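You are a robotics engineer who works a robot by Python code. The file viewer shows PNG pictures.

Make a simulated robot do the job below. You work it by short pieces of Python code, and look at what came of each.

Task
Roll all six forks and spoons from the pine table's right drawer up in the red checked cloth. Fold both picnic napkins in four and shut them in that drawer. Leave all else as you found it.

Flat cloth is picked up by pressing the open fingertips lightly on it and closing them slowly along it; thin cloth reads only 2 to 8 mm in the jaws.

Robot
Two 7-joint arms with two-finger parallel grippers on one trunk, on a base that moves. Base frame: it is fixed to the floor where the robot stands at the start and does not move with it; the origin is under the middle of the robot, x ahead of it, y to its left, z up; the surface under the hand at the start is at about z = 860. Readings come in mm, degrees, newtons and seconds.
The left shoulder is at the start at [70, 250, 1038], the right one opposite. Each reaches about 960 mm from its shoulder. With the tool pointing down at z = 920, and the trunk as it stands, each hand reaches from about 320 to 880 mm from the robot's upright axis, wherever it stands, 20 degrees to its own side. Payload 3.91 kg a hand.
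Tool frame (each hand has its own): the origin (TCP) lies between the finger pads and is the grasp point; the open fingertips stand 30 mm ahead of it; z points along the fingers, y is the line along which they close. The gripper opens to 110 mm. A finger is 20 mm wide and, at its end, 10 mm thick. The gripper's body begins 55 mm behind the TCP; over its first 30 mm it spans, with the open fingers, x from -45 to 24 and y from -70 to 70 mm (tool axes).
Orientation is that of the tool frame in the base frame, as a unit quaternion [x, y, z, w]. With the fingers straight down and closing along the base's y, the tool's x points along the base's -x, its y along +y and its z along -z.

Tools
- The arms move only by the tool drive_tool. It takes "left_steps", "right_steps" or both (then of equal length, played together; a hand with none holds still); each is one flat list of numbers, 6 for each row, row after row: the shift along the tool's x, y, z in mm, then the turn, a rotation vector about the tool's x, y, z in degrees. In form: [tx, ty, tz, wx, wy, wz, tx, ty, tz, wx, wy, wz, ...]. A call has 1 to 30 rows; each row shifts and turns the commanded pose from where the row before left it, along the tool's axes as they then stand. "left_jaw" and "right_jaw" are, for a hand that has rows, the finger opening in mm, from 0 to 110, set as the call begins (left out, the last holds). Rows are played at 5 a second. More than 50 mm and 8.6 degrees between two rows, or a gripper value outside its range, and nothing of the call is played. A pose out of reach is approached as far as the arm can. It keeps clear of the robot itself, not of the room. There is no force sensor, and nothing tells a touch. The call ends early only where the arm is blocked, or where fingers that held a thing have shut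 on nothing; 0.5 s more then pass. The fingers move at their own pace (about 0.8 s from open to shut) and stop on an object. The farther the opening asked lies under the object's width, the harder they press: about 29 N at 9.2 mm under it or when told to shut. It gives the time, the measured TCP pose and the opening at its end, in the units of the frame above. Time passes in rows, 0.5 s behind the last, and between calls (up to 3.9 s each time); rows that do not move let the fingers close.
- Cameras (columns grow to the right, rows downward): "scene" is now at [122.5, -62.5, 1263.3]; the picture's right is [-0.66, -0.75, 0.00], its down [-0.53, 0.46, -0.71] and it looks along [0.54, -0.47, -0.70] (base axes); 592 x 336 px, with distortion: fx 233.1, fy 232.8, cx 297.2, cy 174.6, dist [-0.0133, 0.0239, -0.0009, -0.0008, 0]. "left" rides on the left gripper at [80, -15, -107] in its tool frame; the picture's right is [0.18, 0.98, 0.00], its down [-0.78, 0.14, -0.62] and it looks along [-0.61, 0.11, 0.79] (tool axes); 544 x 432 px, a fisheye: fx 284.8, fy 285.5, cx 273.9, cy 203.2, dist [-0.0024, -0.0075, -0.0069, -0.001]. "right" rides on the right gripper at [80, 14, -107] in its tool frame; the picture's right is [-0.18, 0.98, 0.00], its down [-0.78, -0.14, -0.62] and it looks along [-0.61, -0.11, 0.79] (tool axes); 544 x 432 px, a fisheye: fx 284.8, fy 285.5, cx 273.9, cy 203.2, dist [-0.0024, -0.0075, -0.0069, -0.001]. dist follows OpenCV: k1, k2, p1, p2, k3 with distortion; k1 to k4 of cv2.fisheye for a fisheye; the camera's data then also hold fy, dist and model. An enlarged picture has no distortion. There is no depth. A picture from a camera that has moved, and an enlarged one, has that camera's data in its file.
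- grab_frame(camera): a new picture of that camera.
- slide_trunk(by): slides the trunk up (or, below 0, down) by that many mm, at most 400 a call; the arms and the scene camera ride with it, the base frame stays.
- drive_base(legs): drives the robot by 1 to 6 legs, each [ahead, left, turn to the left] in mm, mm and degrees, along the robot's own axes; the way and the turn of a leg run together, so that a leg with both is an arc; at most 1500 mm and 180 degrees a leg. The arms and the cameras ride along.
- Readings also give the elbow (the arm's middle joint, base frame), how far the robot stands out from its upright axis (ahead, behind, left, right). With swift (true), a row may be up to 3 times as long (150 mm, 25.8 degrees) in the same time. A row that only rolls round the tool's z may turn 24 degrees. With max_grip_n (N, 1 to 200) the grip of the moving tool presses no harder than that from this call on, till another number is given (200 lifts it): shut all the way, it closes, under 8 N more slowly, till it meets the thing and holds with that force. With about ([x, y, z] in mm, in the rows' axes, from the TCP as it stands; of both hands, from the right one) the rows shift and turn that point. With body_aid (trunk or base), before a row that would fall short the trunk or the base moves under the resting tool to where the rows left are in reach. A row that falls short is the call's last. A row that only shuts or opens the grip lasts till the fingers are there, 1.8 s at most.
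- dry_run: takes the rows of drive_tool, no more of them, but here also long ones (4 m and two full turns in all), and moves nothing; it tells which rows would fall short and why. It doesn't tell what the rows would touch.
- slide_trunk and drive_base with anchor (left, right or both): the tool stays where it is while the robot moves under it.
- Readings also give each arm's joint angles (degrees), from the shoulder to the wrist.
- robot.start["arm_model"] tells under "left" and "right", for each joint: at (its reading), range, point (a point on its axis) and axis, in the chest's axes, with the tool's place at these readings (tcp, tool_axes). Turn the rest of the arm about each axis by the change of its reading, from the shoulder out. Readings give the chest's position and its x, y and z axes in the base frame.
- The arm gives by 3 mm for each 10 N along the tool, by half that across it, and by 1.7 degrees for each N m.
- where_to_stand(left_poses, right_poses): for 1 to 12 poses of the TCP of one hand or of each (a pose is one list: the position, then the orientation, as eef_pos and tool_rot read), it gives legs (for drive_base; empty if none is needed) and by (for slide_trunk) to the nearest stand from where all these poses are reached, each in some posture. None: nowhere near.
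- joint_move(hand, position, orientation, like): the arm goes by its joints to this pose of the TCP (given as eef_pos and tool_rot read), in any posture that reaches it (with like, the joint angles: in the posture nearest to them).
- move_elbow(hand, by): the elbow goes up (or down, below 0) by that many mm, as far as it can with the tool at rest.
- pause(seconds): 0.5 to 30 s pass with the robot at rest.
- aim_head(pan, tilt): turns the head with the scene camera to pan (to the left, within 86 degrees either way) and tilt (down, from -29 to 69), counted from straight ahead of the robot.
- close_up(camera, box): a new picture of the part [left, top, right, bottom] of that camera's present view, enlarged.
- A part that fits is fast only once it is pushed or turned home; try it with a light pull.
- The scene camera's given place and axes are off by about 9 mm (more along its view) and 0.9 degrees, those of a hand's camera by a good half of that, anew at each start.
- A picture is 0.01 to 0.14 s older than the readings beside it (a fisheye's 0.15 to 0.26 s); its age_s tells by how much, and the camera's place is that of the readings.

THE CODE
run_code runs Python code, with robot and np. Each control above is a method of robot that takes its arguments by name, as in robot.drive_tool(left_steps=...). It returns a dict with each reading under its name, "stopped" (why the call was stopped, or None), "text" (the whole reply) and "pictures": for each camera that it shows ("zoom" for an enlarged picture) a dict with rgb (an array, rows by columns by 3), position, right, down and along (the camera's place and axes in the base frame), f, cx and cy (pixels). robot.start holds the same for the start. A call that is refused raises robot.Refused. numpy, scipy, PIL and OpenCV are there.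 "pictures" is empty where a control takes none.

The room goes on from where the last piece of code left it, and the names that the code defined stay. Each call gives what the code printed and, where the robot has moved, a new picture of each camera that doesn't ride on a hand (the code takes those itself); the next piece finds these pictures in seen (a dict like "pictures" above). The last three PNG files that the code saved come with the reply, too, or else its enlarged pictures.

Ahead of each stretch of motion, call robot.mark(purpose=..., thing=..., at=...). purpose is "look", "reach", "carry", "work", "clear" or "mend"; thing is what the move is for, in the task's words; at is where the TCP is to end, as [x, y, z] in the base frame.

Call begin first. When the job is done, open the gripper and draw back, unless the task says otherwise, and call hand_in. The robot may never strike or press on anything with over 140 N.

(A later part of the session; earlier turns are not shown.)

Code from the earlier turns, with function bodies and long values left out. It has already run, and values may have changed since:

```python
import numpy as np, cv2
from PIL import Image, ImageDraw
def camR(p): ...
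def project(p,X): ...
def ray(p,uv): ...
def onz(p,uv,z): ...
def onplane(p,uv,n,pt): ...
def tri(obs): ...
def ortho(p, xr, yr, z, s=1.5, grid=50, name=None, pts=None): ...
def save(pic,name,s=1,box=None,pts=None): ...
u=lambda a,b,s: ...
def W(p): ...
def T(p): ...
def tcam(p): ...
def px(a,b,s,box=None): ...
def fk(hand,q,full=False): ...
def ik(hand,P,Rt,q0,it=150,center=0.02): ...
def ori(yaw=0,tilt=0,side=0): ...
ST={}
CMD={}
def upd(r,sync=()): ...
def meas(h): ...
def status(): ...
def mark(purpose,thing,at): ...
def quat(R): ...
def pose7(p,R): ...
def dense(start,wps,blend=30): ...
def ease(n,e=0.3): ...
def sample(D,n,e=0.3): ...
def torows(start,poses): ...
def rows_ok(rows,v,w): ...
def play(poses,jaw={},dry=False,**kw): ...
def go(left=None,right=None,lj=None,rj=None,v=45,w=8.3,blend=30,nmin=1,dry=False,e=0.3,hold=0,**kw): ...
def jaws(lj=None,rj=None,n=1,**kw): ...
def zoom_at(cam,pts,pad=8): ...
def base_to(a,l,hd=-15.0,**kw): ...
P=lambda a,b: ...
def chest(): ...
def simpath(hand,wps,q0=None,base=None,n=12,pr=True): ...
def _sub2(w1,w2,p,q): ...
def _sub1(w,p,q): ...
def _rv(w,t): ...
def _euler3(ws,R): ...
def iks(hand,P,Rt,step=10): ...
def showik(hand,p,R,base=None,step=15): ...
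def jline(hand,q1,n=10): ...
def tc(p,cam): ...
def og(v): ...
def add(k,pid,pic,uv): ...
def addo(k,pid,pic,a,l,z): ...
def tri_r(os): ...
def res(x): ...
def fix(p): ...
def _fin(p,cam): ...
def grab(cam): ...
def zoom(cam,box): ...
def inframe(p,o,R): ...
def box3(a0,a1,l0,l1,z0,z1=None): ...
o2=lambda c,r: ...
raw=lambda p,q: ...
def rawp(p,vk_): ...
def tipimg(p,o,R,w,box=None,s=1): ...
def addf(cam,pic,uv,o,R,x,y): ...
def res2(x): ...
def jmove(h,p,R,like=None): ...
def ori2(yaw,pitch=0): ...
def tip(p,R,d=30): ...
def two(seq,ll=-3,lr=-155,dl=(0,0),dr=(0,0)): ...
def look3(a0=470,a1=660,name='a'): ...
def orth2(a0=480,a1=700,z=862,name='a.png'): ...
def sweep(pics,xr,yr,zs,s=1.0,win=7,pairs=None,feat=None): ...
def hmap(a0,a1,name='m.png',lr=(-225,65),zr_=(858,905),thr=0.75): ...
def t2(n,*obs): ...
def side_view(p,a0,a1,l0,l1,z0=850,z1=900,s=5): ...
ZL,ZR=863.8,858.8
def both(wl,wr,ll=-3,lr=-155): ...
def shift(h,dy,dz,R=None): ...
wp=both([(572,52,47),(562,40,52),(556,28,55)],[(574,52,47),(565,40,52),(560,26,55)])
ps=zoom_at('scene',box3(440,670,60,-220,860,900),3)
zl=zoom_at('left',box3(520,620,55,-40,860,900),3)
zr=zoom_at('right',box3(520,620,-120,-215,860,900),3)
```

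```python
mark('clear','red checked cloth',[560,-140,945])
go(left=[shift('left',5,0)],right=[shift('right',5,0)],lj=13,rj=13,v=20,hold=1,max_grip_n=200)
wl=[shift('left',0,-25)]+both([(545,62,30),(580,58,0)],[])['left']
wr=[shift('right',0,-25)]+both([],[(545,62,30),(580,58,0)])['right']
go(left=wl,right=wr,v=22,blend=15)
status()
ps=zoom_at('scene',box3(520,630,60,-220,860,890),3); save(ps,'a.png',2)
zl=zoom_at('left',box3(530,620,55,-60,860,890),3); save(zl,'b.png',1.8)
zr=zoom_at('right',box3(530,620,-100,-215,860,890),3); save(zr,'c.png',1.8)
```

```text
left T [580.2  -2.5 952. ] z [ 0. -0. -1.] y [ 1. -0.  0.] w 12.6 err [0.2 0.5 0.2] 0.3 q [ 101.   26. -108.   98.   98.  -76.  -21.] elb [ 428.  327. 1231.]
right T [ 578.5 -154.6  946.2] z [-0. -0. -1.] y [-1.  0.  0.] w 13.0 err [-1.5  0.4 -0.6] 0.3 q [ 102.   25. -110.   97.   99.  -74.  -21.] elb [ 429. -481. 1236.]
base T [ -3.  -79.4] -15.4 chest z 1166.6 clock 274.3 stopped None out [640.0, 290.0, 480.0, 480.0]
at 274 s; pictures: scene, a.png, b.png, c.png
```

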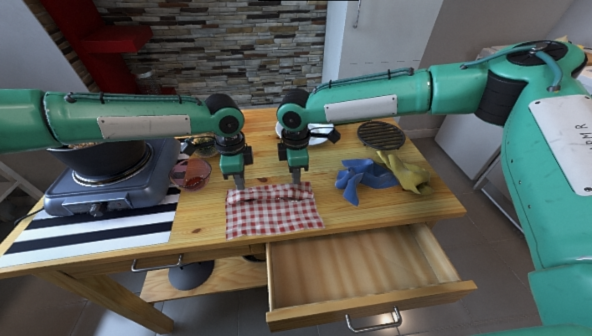

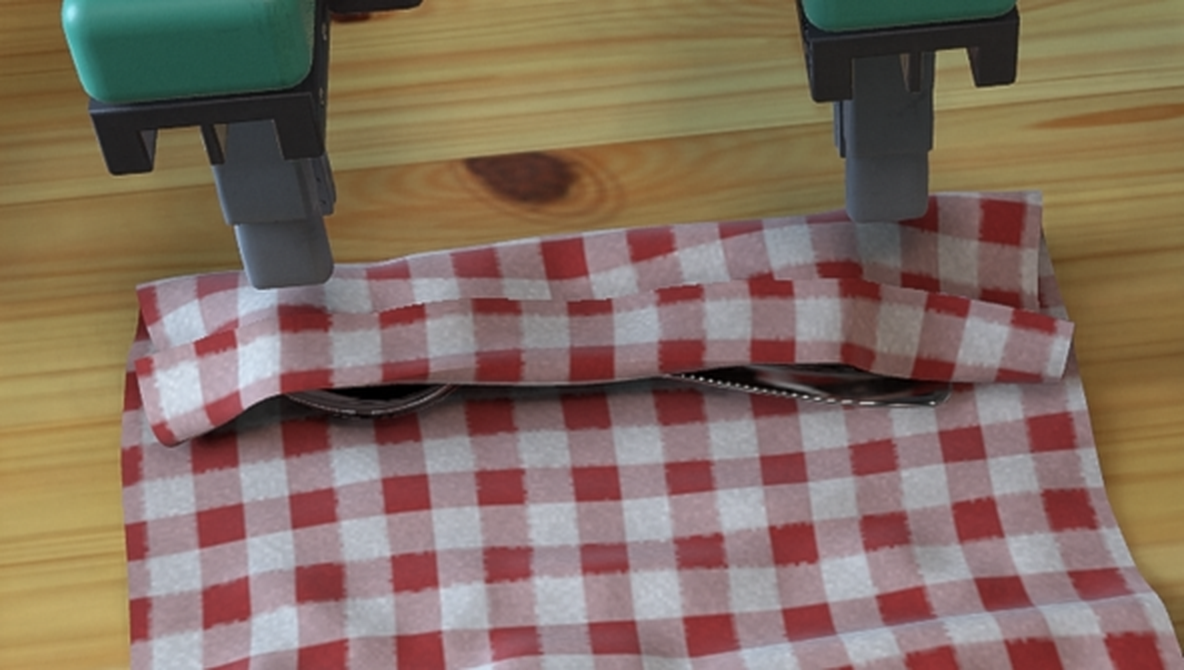

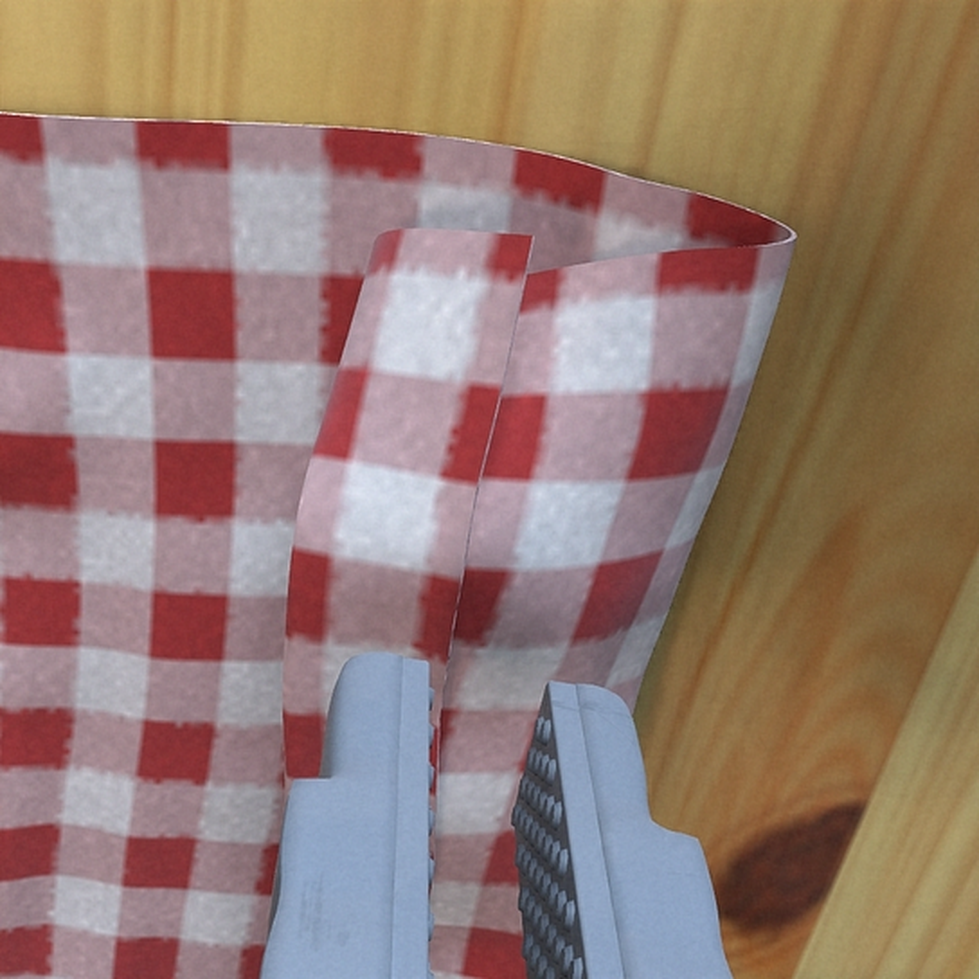

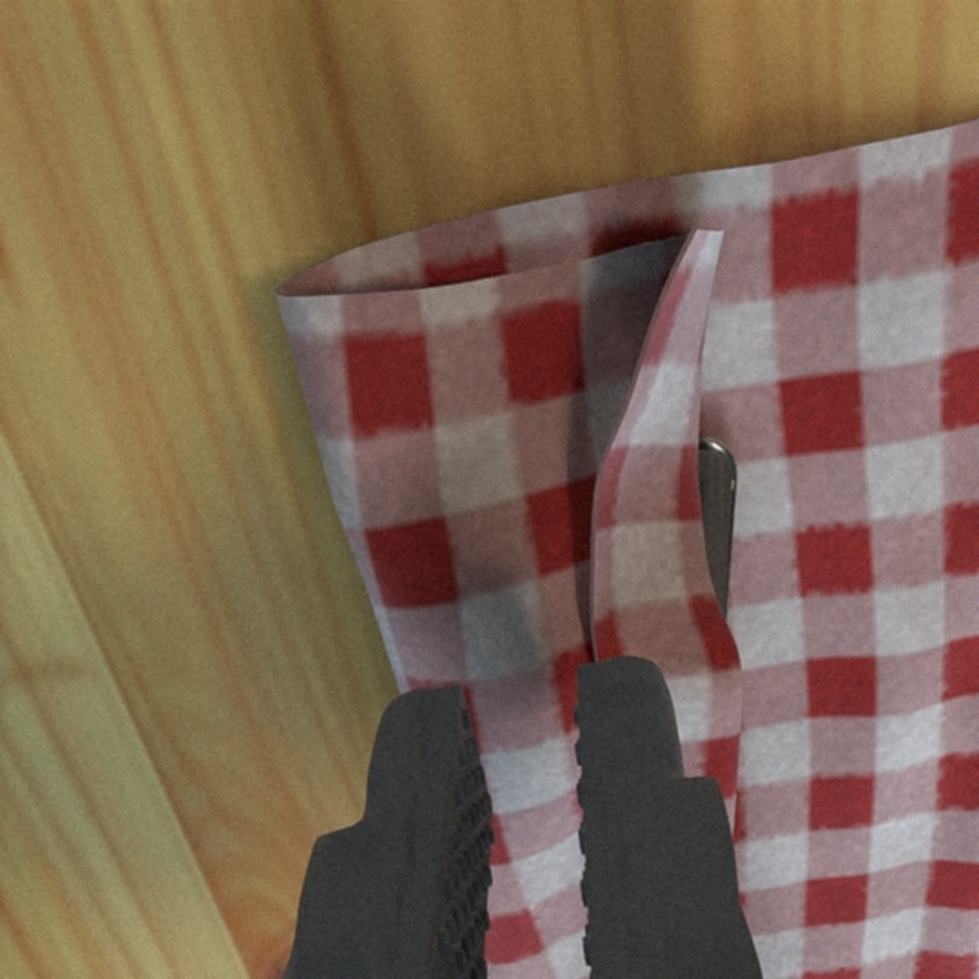

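```python
t2=lambda n,*obs:(lambda X,e:(print(n,X.round(1),e),X)[1])(*tri([(p,px(u,v,s)) for p,(u,v),s in obs]))
t2('hem R corner',(ps,(1074,322),2),(zr,(697,230),1.8))
t2('apex R',(ps,(1063,378),2),(zr,(722,231),1.8))
t2('hem L corner',(ps,(134,360),2),(zl,(533,236),1.8))
t2('apex L',(ps,(168,445),2),(zl,(378,236),1.8))
t2('fold L',(ps,(137,288),2),(zl,(796,236),1.8))
t2('fold R',(ps,(1041,193),2),(zr,(277,293),1.8))
hmap(530,630,name='a.png')
```

```text
hem R corner [ 549.8 -202.8  887.4] [0.1, 0.1]
apex R [ 544.9 -199.5  870.6] [0.3, 0.3]
hem L corner [579.   45.2 877.1] [0.1, 0.1]
apex L [560.1  38.3 863.1] [0.4, 0.4]
fold L [614.5  49.  866.4] [0.2, 0.2]
fold R [ 602.2 -203.9  881.4] [0.3, 0.3]
l 30   0   0   0   0   0   .  17  22  22   .   .  19  17  17  16   .   .   .   .
l 0   1   0   0   .  28  28  29  29  29  28  28   .   .   .   .   .   .   .   .
l -25   1   1   1   .   .   .  25   .   .   .   .   .   .   .   .   .   .   .   .
l -50   1   0   0   0   0   0   .   .   .   .   .   .   .  -2  -2   .   .   .   .
l -80  25  25   1   .   .   .   .   .   .   .   .   1   0   .   .   .   .   .   .
l -110   .   2   1   .   .   .   .   .   .   .  -2   0   .   .   .   .   .   .   .
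l -135   2   2   .   .   .   .   .   .   .   .  28   .   .   .   .   .   .   .   .
l -160   2   2   4   .   .  11   .   .   .   .   .   .   .   .   .   .   .   .   .
l -190   4   4   .   .   .   .   .   .   .   .  20  20  28  28   .   .   .   .   .
a     535 540 545 550 555 560 565 570 575 580 585 590 595 600 605 610 615 620 625
at 274 s; pictures: a.png
```

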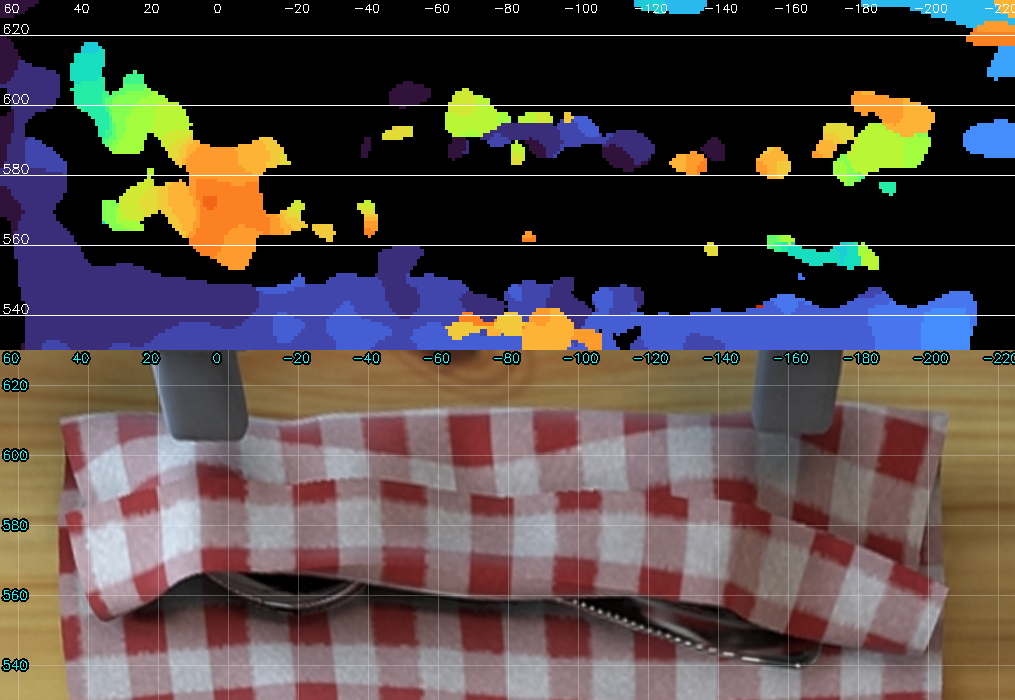

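```python
mark('work','red checked cloth',[520,-172,898])
o=20
wp=both([(589-o,40,0),(589-o,25.5,0),(550-o,25,0),(536-o,17,0)],[(584-o,36,0),(584-o,18,0),(560-o,13,0),(536-o,8,0)],ll=-3,lr=-172)
go(**wp,lj=40,rj=40,v=10,blend=4)
status()
ps=zoom_at('scene',box3(500,630,60,-220,860,890),3); save(ps,'a.png',2)
zl=zoom_at('left',box3(510,620,55,-60,860,890),3); save(zl,'b.png',1.8)
zr=zoom_at('right',box3(510,620,-100,-215,860,890),3); save(zr,'c.png',1.8)
```

```text
left T [516.2  -2.4 911.8] z [ 0. -0. -1.] y [ 1. -0.  0.] w 39.8 err [0.2 0.6 1. ] 0.4 q [  99.   28. -111.  109.   92.  -72.  -11.] elb [ 425.  339. 1219.]
right T [ 514.4 -172.2  896.5] z [-0. -0. -1.] y [-1.  0.  0.] w 40.0 err [-1.6 -0.2 -0.3] 0.3 q [  99.   29. -114.  109.   92.  -70.  -12.] elb [ 421. -507. 1218.]
base T [ -3.  -79.4] -15.4 chest z 1167.3 clock 277.3 stopped None out [580.0, 290.0, 500.0, 500.0]
at 277 s; pictures: scene, a.png, b.png, c.png
```

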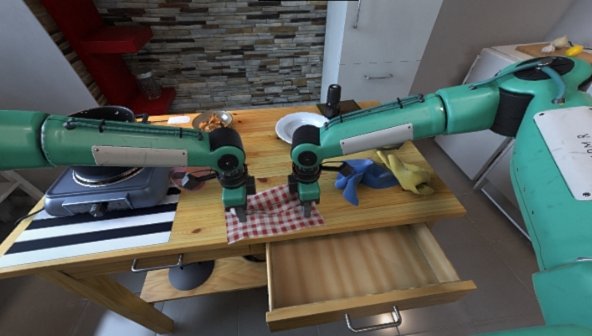

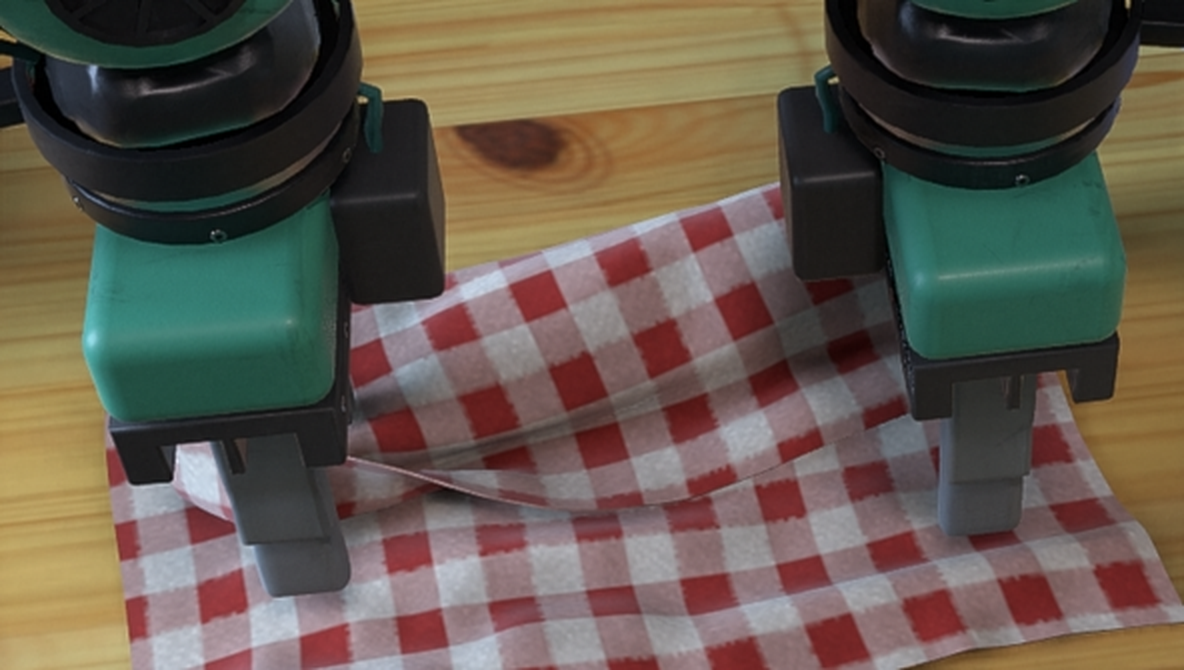

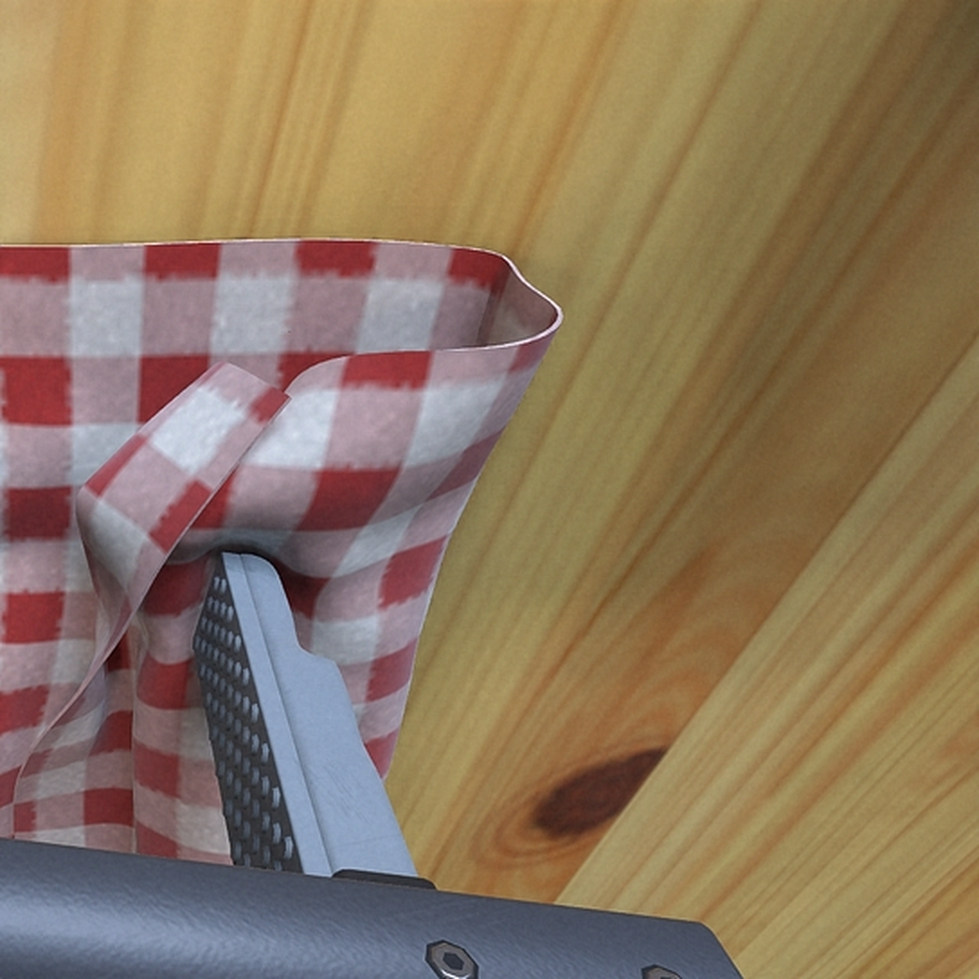

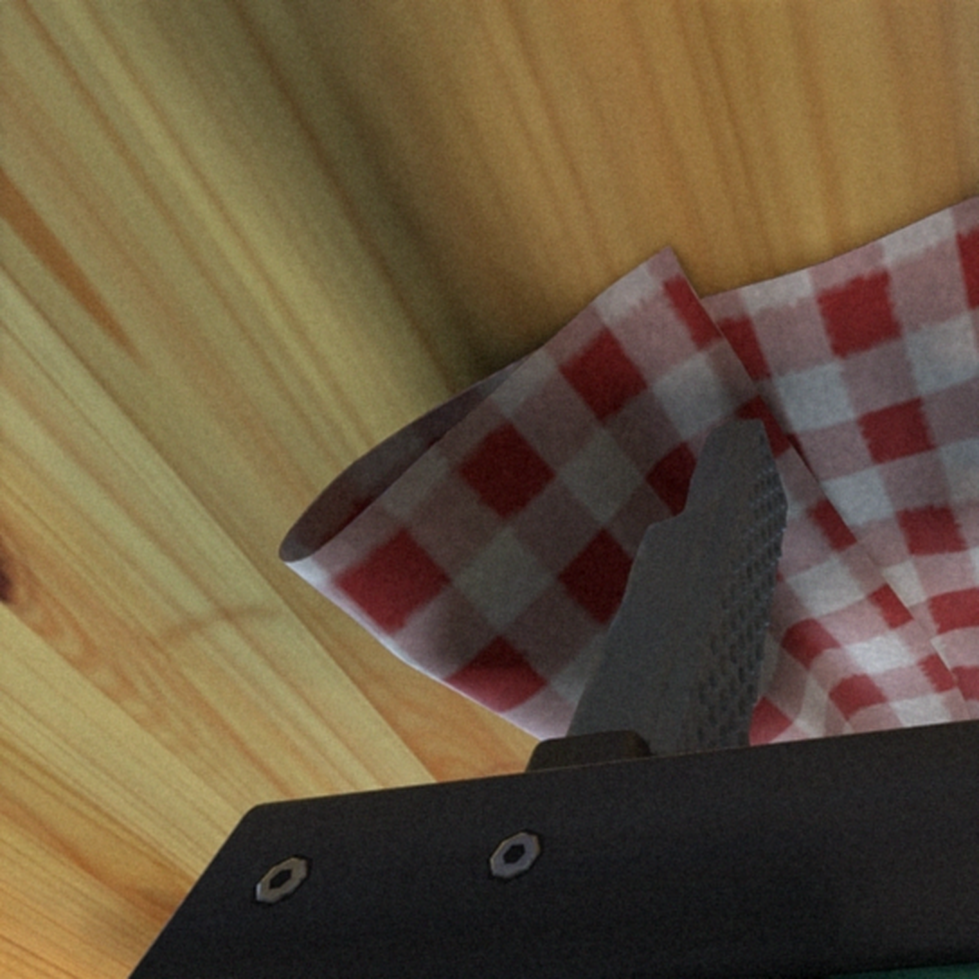

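```python
for uv in [(68,246),(145,245),(220,242),(298,240),(375,242),(450,247),(505,255)]: print('L',uv,onz(zl,px(*uv,1.8),861).round())
pl=grab('left'); pr=grab('right'); ps=zoom_at('scene',box3(410,640,70,-230,860,880),3)
Image.fromarray(np.hstack([ortho(pl,(410,630),(-85,75),861,3.5,grid=20),ortho(pr,(410,630),(-235,-85),861,3.5,grid=20)])).save('b.png')
Image.fromarray(ortho(ps,(410,640),(-235,75),862,3.5,grid=20)).save('c.png')
save(pl,'a.png',2)
```

```text
L (68, 246) [503.  47. 861.]
L (145, 245) [515.  49. 861.]
L (220, 242) [527.  51. 861.]
L (298, 240) [539.  54. 861.]
L (375, 242) [551.  55. 861.]
L (450, 247) [563.  57. 861.]
L (505, 255) [573.  57. 861.]
at 277 s; pictures: b.png, c.png, a.png
```

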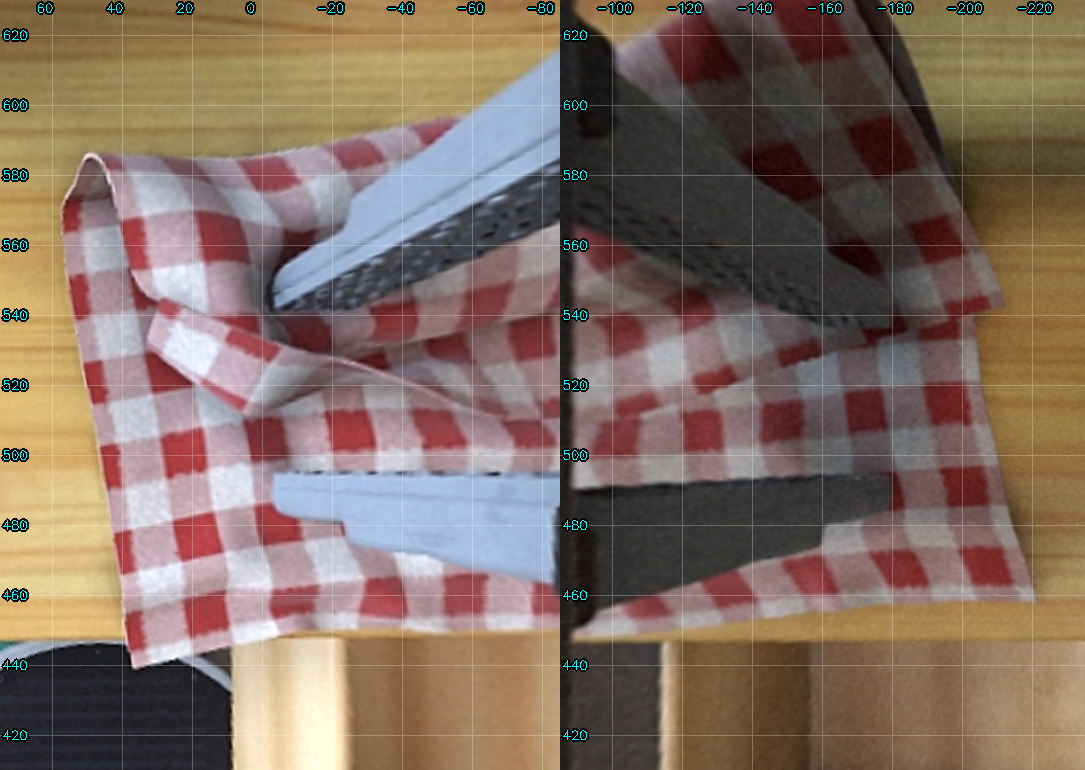

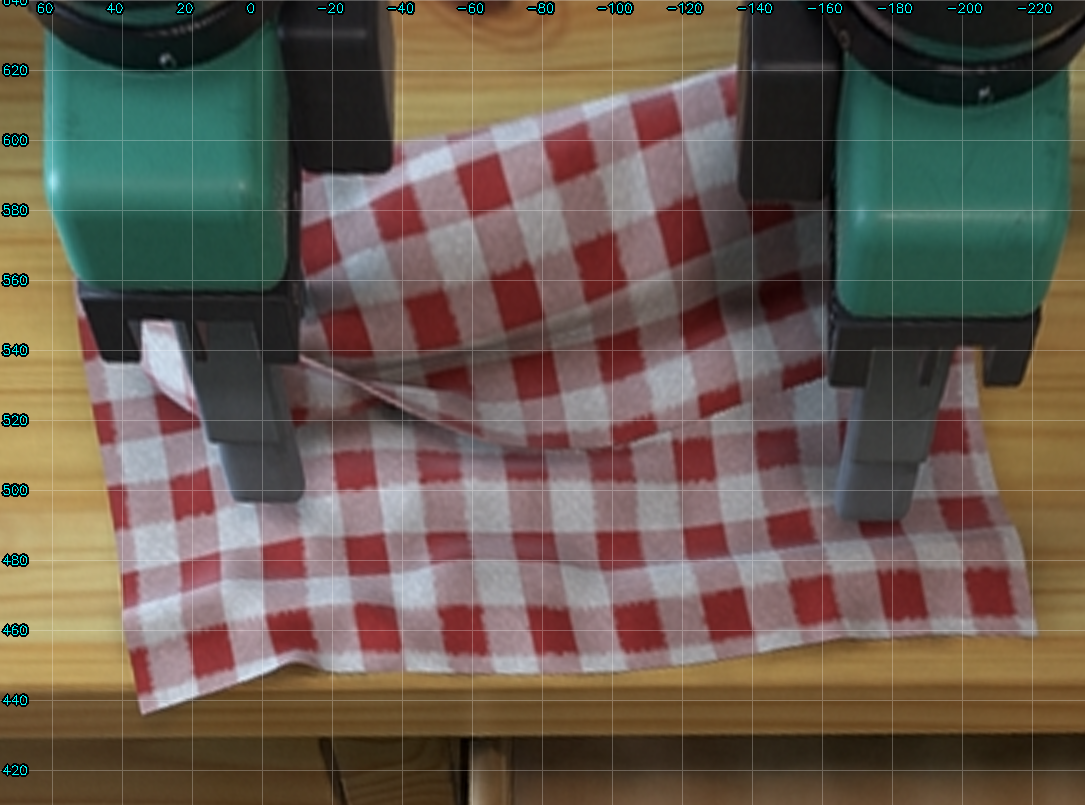

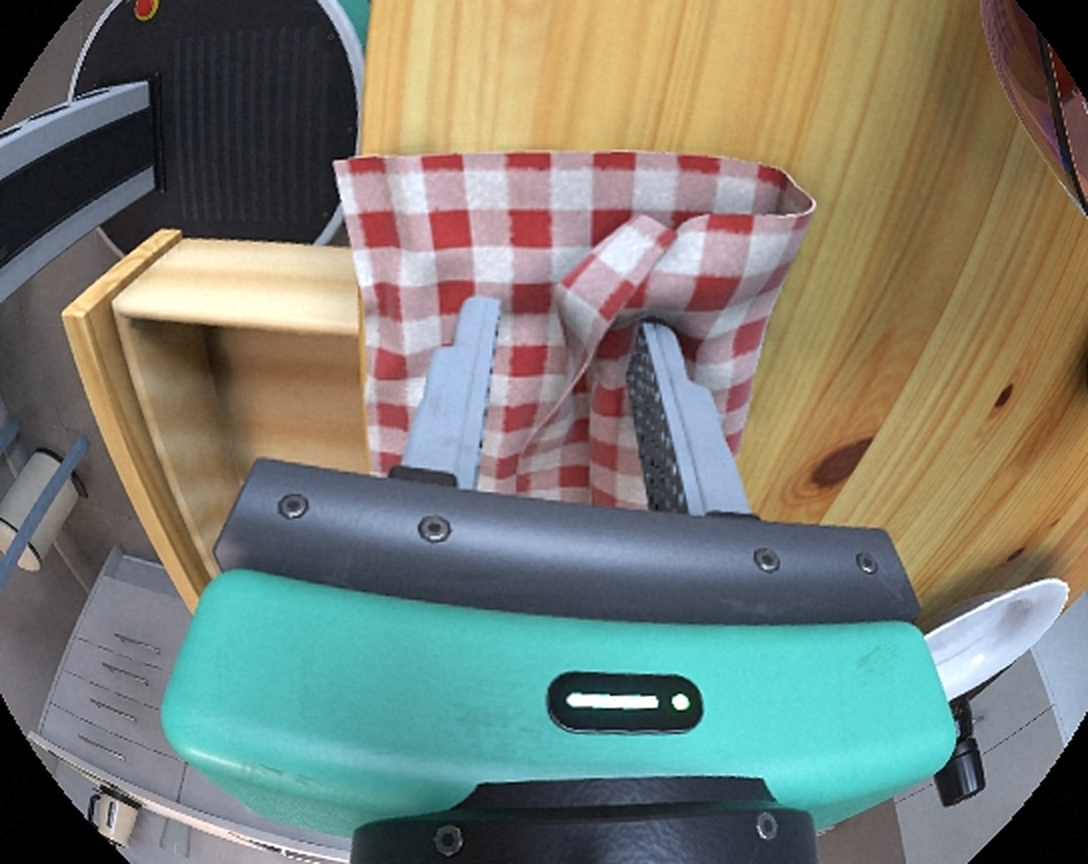

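```python
mark('work','red checked cloth',[474,8,900])
Rl=ori(-90)
wl=[tip([536-o,-3,ZL+25],Rl),tip([524-o,5,ZL+23],Rl),tip([510-o,10,ZL+11],Rl),tip([494-o,12,ZL+5],Rl)]
go(left=wl,v=10,blend=4)
mark('reach','red checked cloth',[540,-10,940])
go(left=[tip([490-o,12,ZL+42],Rl),tip([540,-12,ZL+52],Rl)],right=[tip([536-o,-172,ZR+42],ori(90)),tip([578,-145,ZR+52],ori(90))],v=25,blend=12)
status()
pl=grab('left'); pr=grab('right'); ps=zoom_at('scene',box3(440,630,70,-230,860,885),3); save(ps,'a.png',2)
zl=zoom_at('left',box3(480,600,60,-70,860,890),3); save(zl,'b.png',1.8)
zr=zoom_at('right',box3(500,630,-90,-220,860,890),3); save(zr,'c.png',1.8)
```

```text
left T [540.2 -11.6 945.8] z [-0. -0. -1.] y [ 1. -0. -0.] w 39.7 err [ 0.2  0.4 -0. ] 0.4 q [ 101.   26. -109.  104.   97.  -74.  -15.] elb [ 427.  330. 1235.]
right T [ 576.5 -144.7  940.1] z [-0.01 -0.   -1.  ] y [-1.    0.    0.01] w 40.0 err [-1.5  0.3 -0.7] 0.3 q [ 101.   24. -110.   97.   98.  -74.  -20.] elb [ 433. -473. 1232.]
base T [ -3.  -79.4] -15.4 chest z 1167.9 clock 281.0 stopped None out [640.0, 290.0, 480.0, 470.0]
at 281 s; pictures: scene, a.png, b.png, c.png
```

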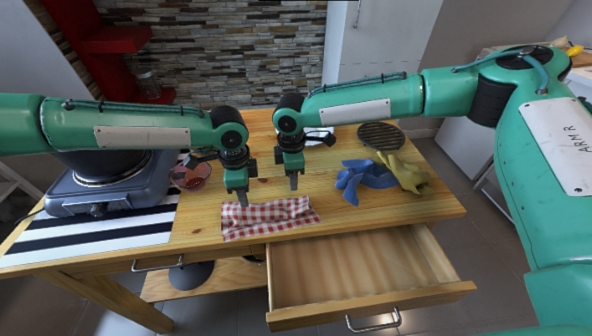

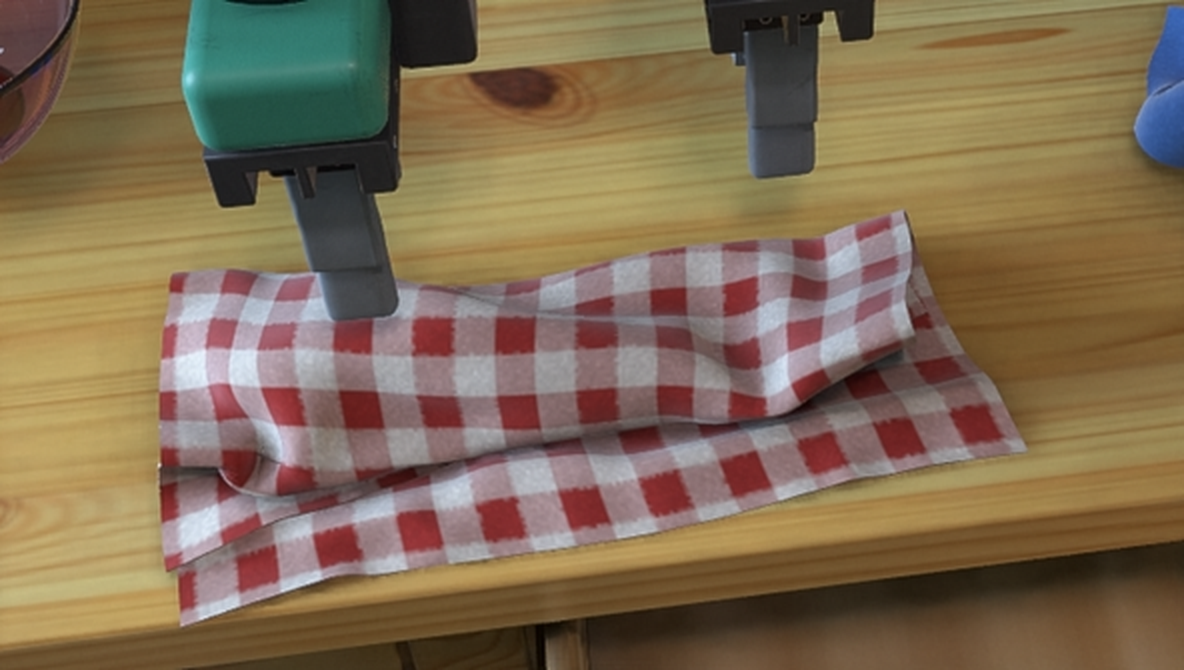

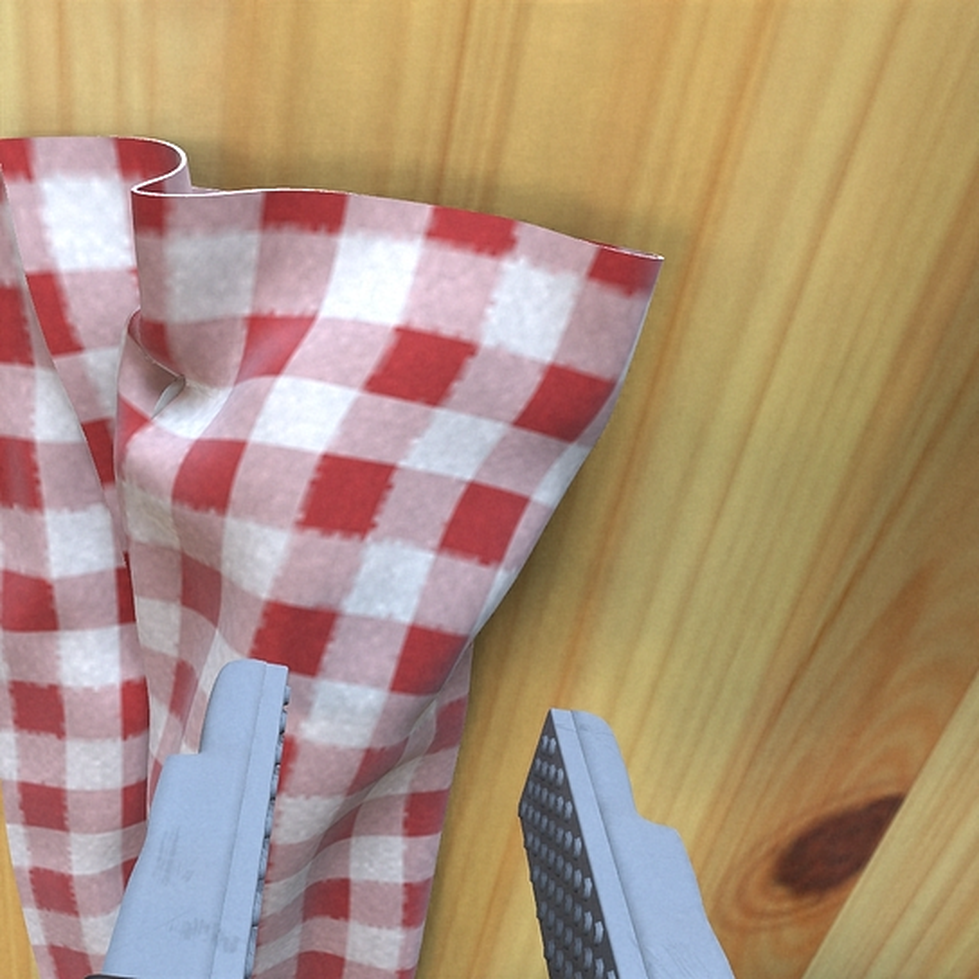

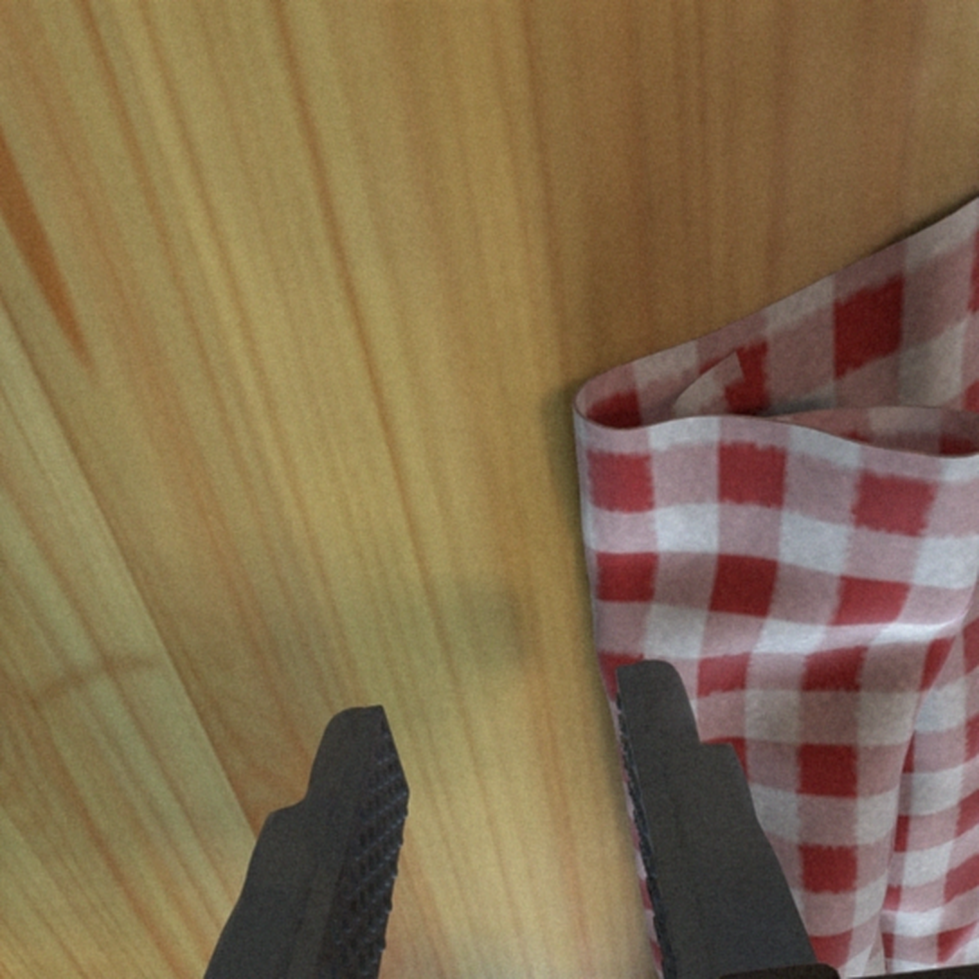

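```python
z1=zoom_at('scene',box3(440,560,65,-90,860,890),2); z2=zoom_at('scene',box3(450,570,-80,-230,860,890),2)
Image.fromarray(np.vstack([cv2.resize(z1['rgb'],None,fx=2,fy=2,interpolation=cv2.INTER_CUBIC),cv2.resize(z2['rgb'],None,fx=2,fy=2,interpolation=cv2.INTER_CUBIC)])).save('a.png')
zl=zoom_at('left',box3(435,560,62,-50,860,890),3); save(zl,'b.png',2)
zr=zoom_at('right',box3(450,570,-110,-228,860,890),3); save(zr,'c.png',2)
```

```text
at 281 s; pictures: a.png, b.png, c.png
```

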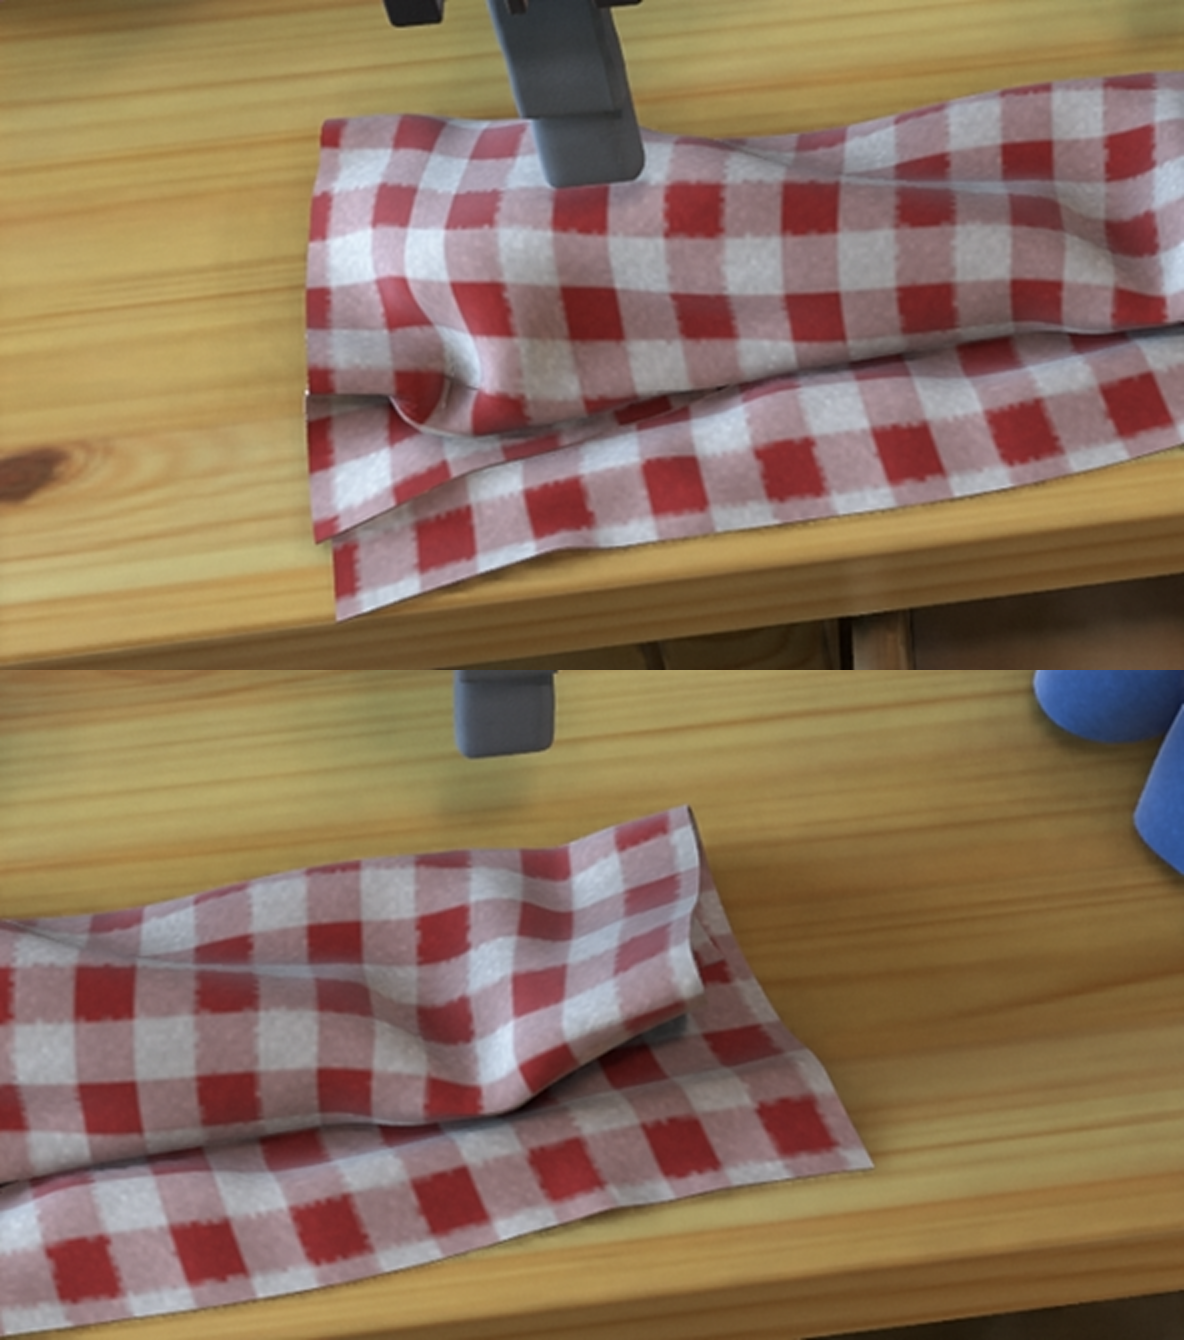

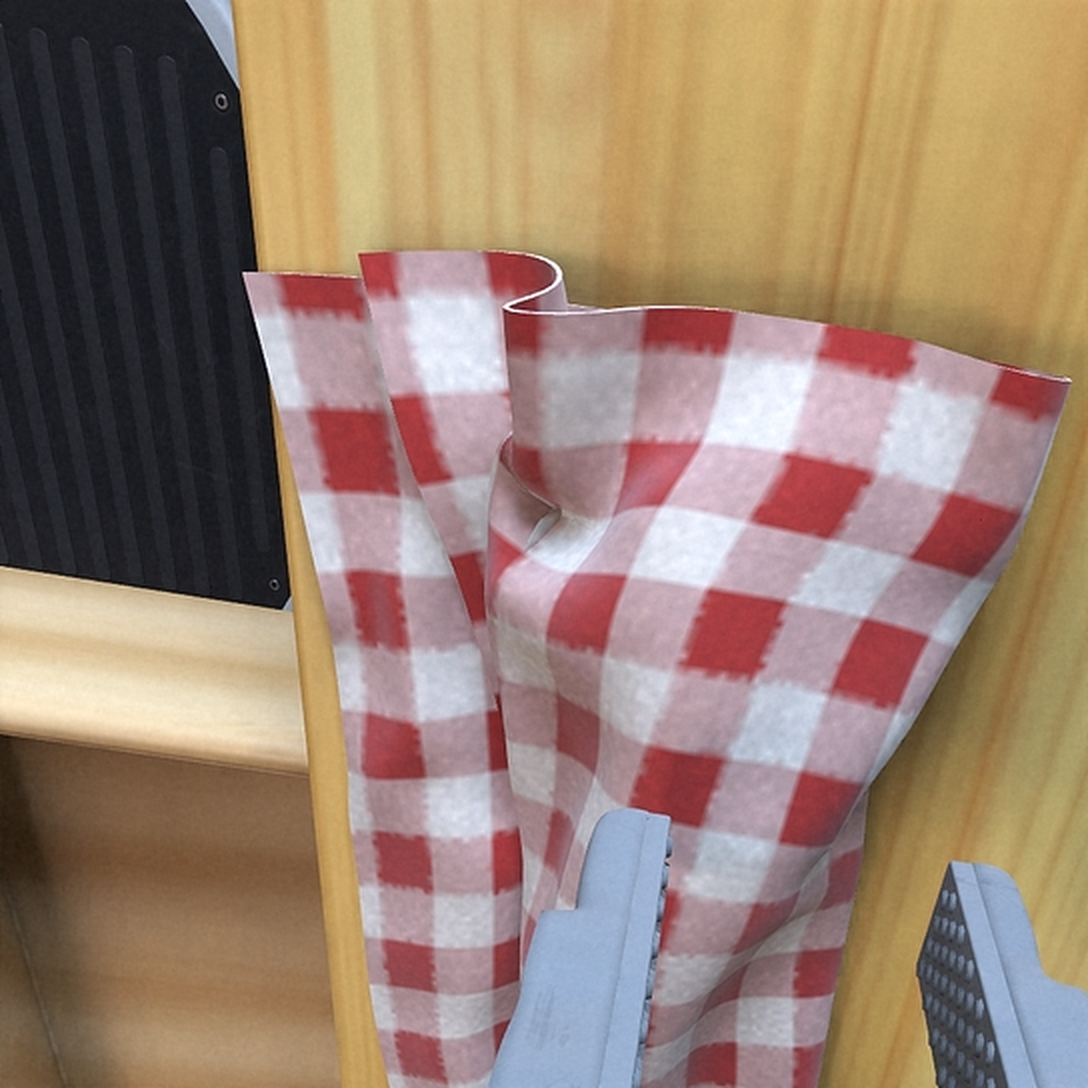

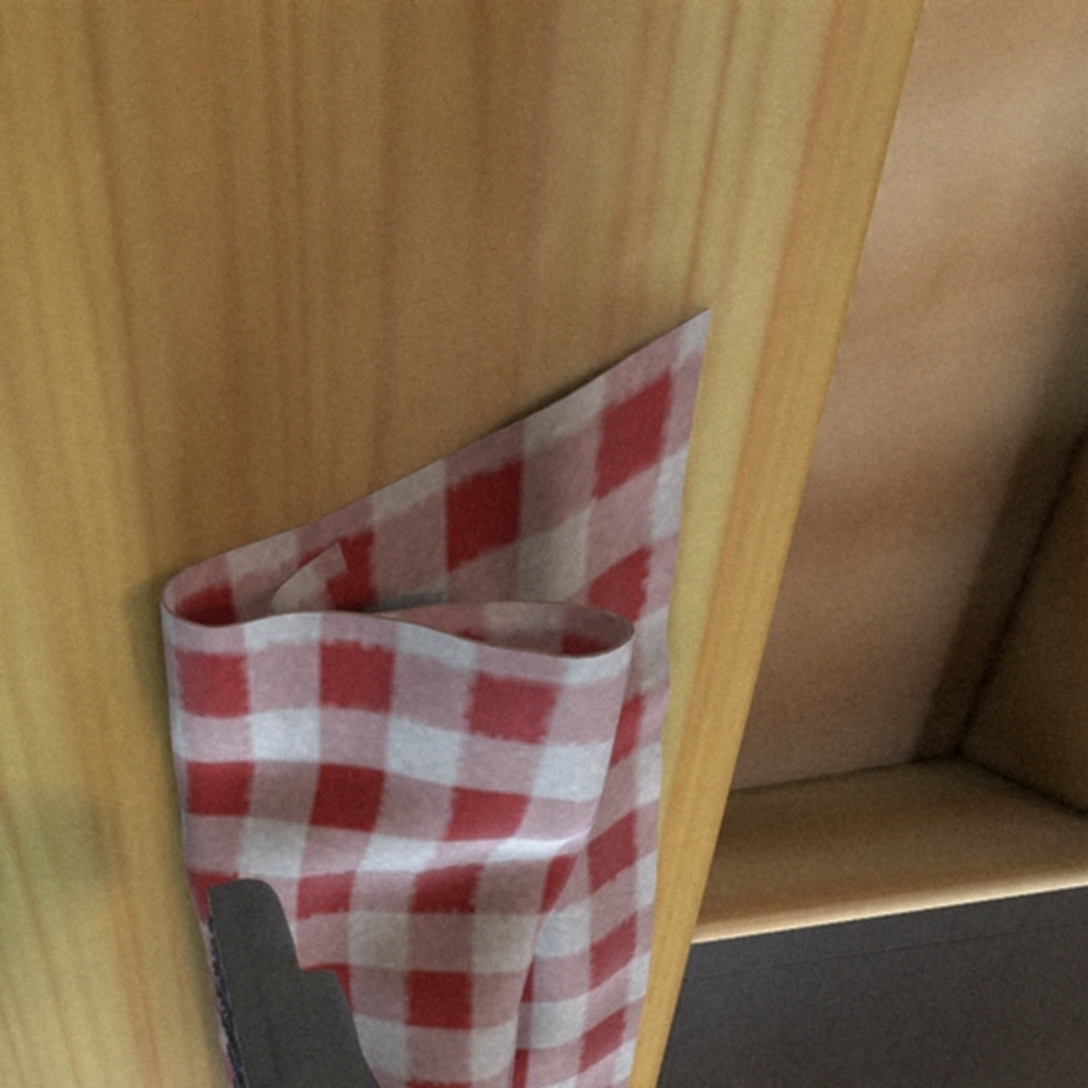

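```python
hmap(435,580,name='a.png',thr=0.7)
pl=grab('left'); pr=grab('right')
Image.fromarray(np.hstack([ortho(zoom_at('left',box3(435,570,65,-85,860,890),3),(430,580),(-85,70),861,3.7,grid=10),ortho(zoom_at('right',box3(435,570,-85,-230,860,890),3),(430,580),(-235,-85),861,3.7,grid=10)])).save('b.png')
ps=zoom_at('scene',box3(430,580,70,-235,860,890),2)
Image.fromarray(ortho(ps,(430,590),(-235,70),861,3.7,grid=10)).save('c.png')
```

```text
l 30   .   .   0   0   0   1   4   4   .   .   .  14  14  16  23  23  26  26  25  25  22  20  19  19  16  14   .   .
l 0   .   .   .   1   0   2   4  26  26  28   .   .   .  23  23  34  34  32  32  28   .   .   .   .   .   .   .   .
l -25   .  -2  23  23   1   4   4   4  23  23  23  10  10   .  17   .   .   .  31  29   .  -2   .   .   .   .   .   .
l -50   .   .   .   2   2   0   4   7   7   4   .   5   4  31   .   .   .   .   .   .   0  -2   .   4   .   .   2   2
l -80   .   .   .   2   2   4   5   7   7  35   .   .   .  31  29  26   .   .   .  11  10  10   8   8   8   .   2   2
l -110   .   .   .   1   1   2   .   7   7   .   .  22   .  23  20  19   .   .  11  11  10   .   .   .   8   .   .   2
l -135   .   .   .   0   1   2   .   .   .  41  17  19   .   .   .  16  14  14  16  16  16   .   .  10  10   .   .   2
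l -160   .   .   .   0   .   .   4   .   .   .   .  34  34   .  29  26  22  19  17  17  14  13  11  10  10   .   .   4
l -190   .   .   .   0   0   1   2   4   5   5   5   5   4   2   2   2   2   .   .   .   .   .   .   .   .   .   .   .
a     440 445 450 455 460 465 470 475 480 485 490 495 500 505 510 515 520 525 530 535 540 545 550 555 560 565 570 575
at 281 s; pictures: a.png, b.png, c.png
```

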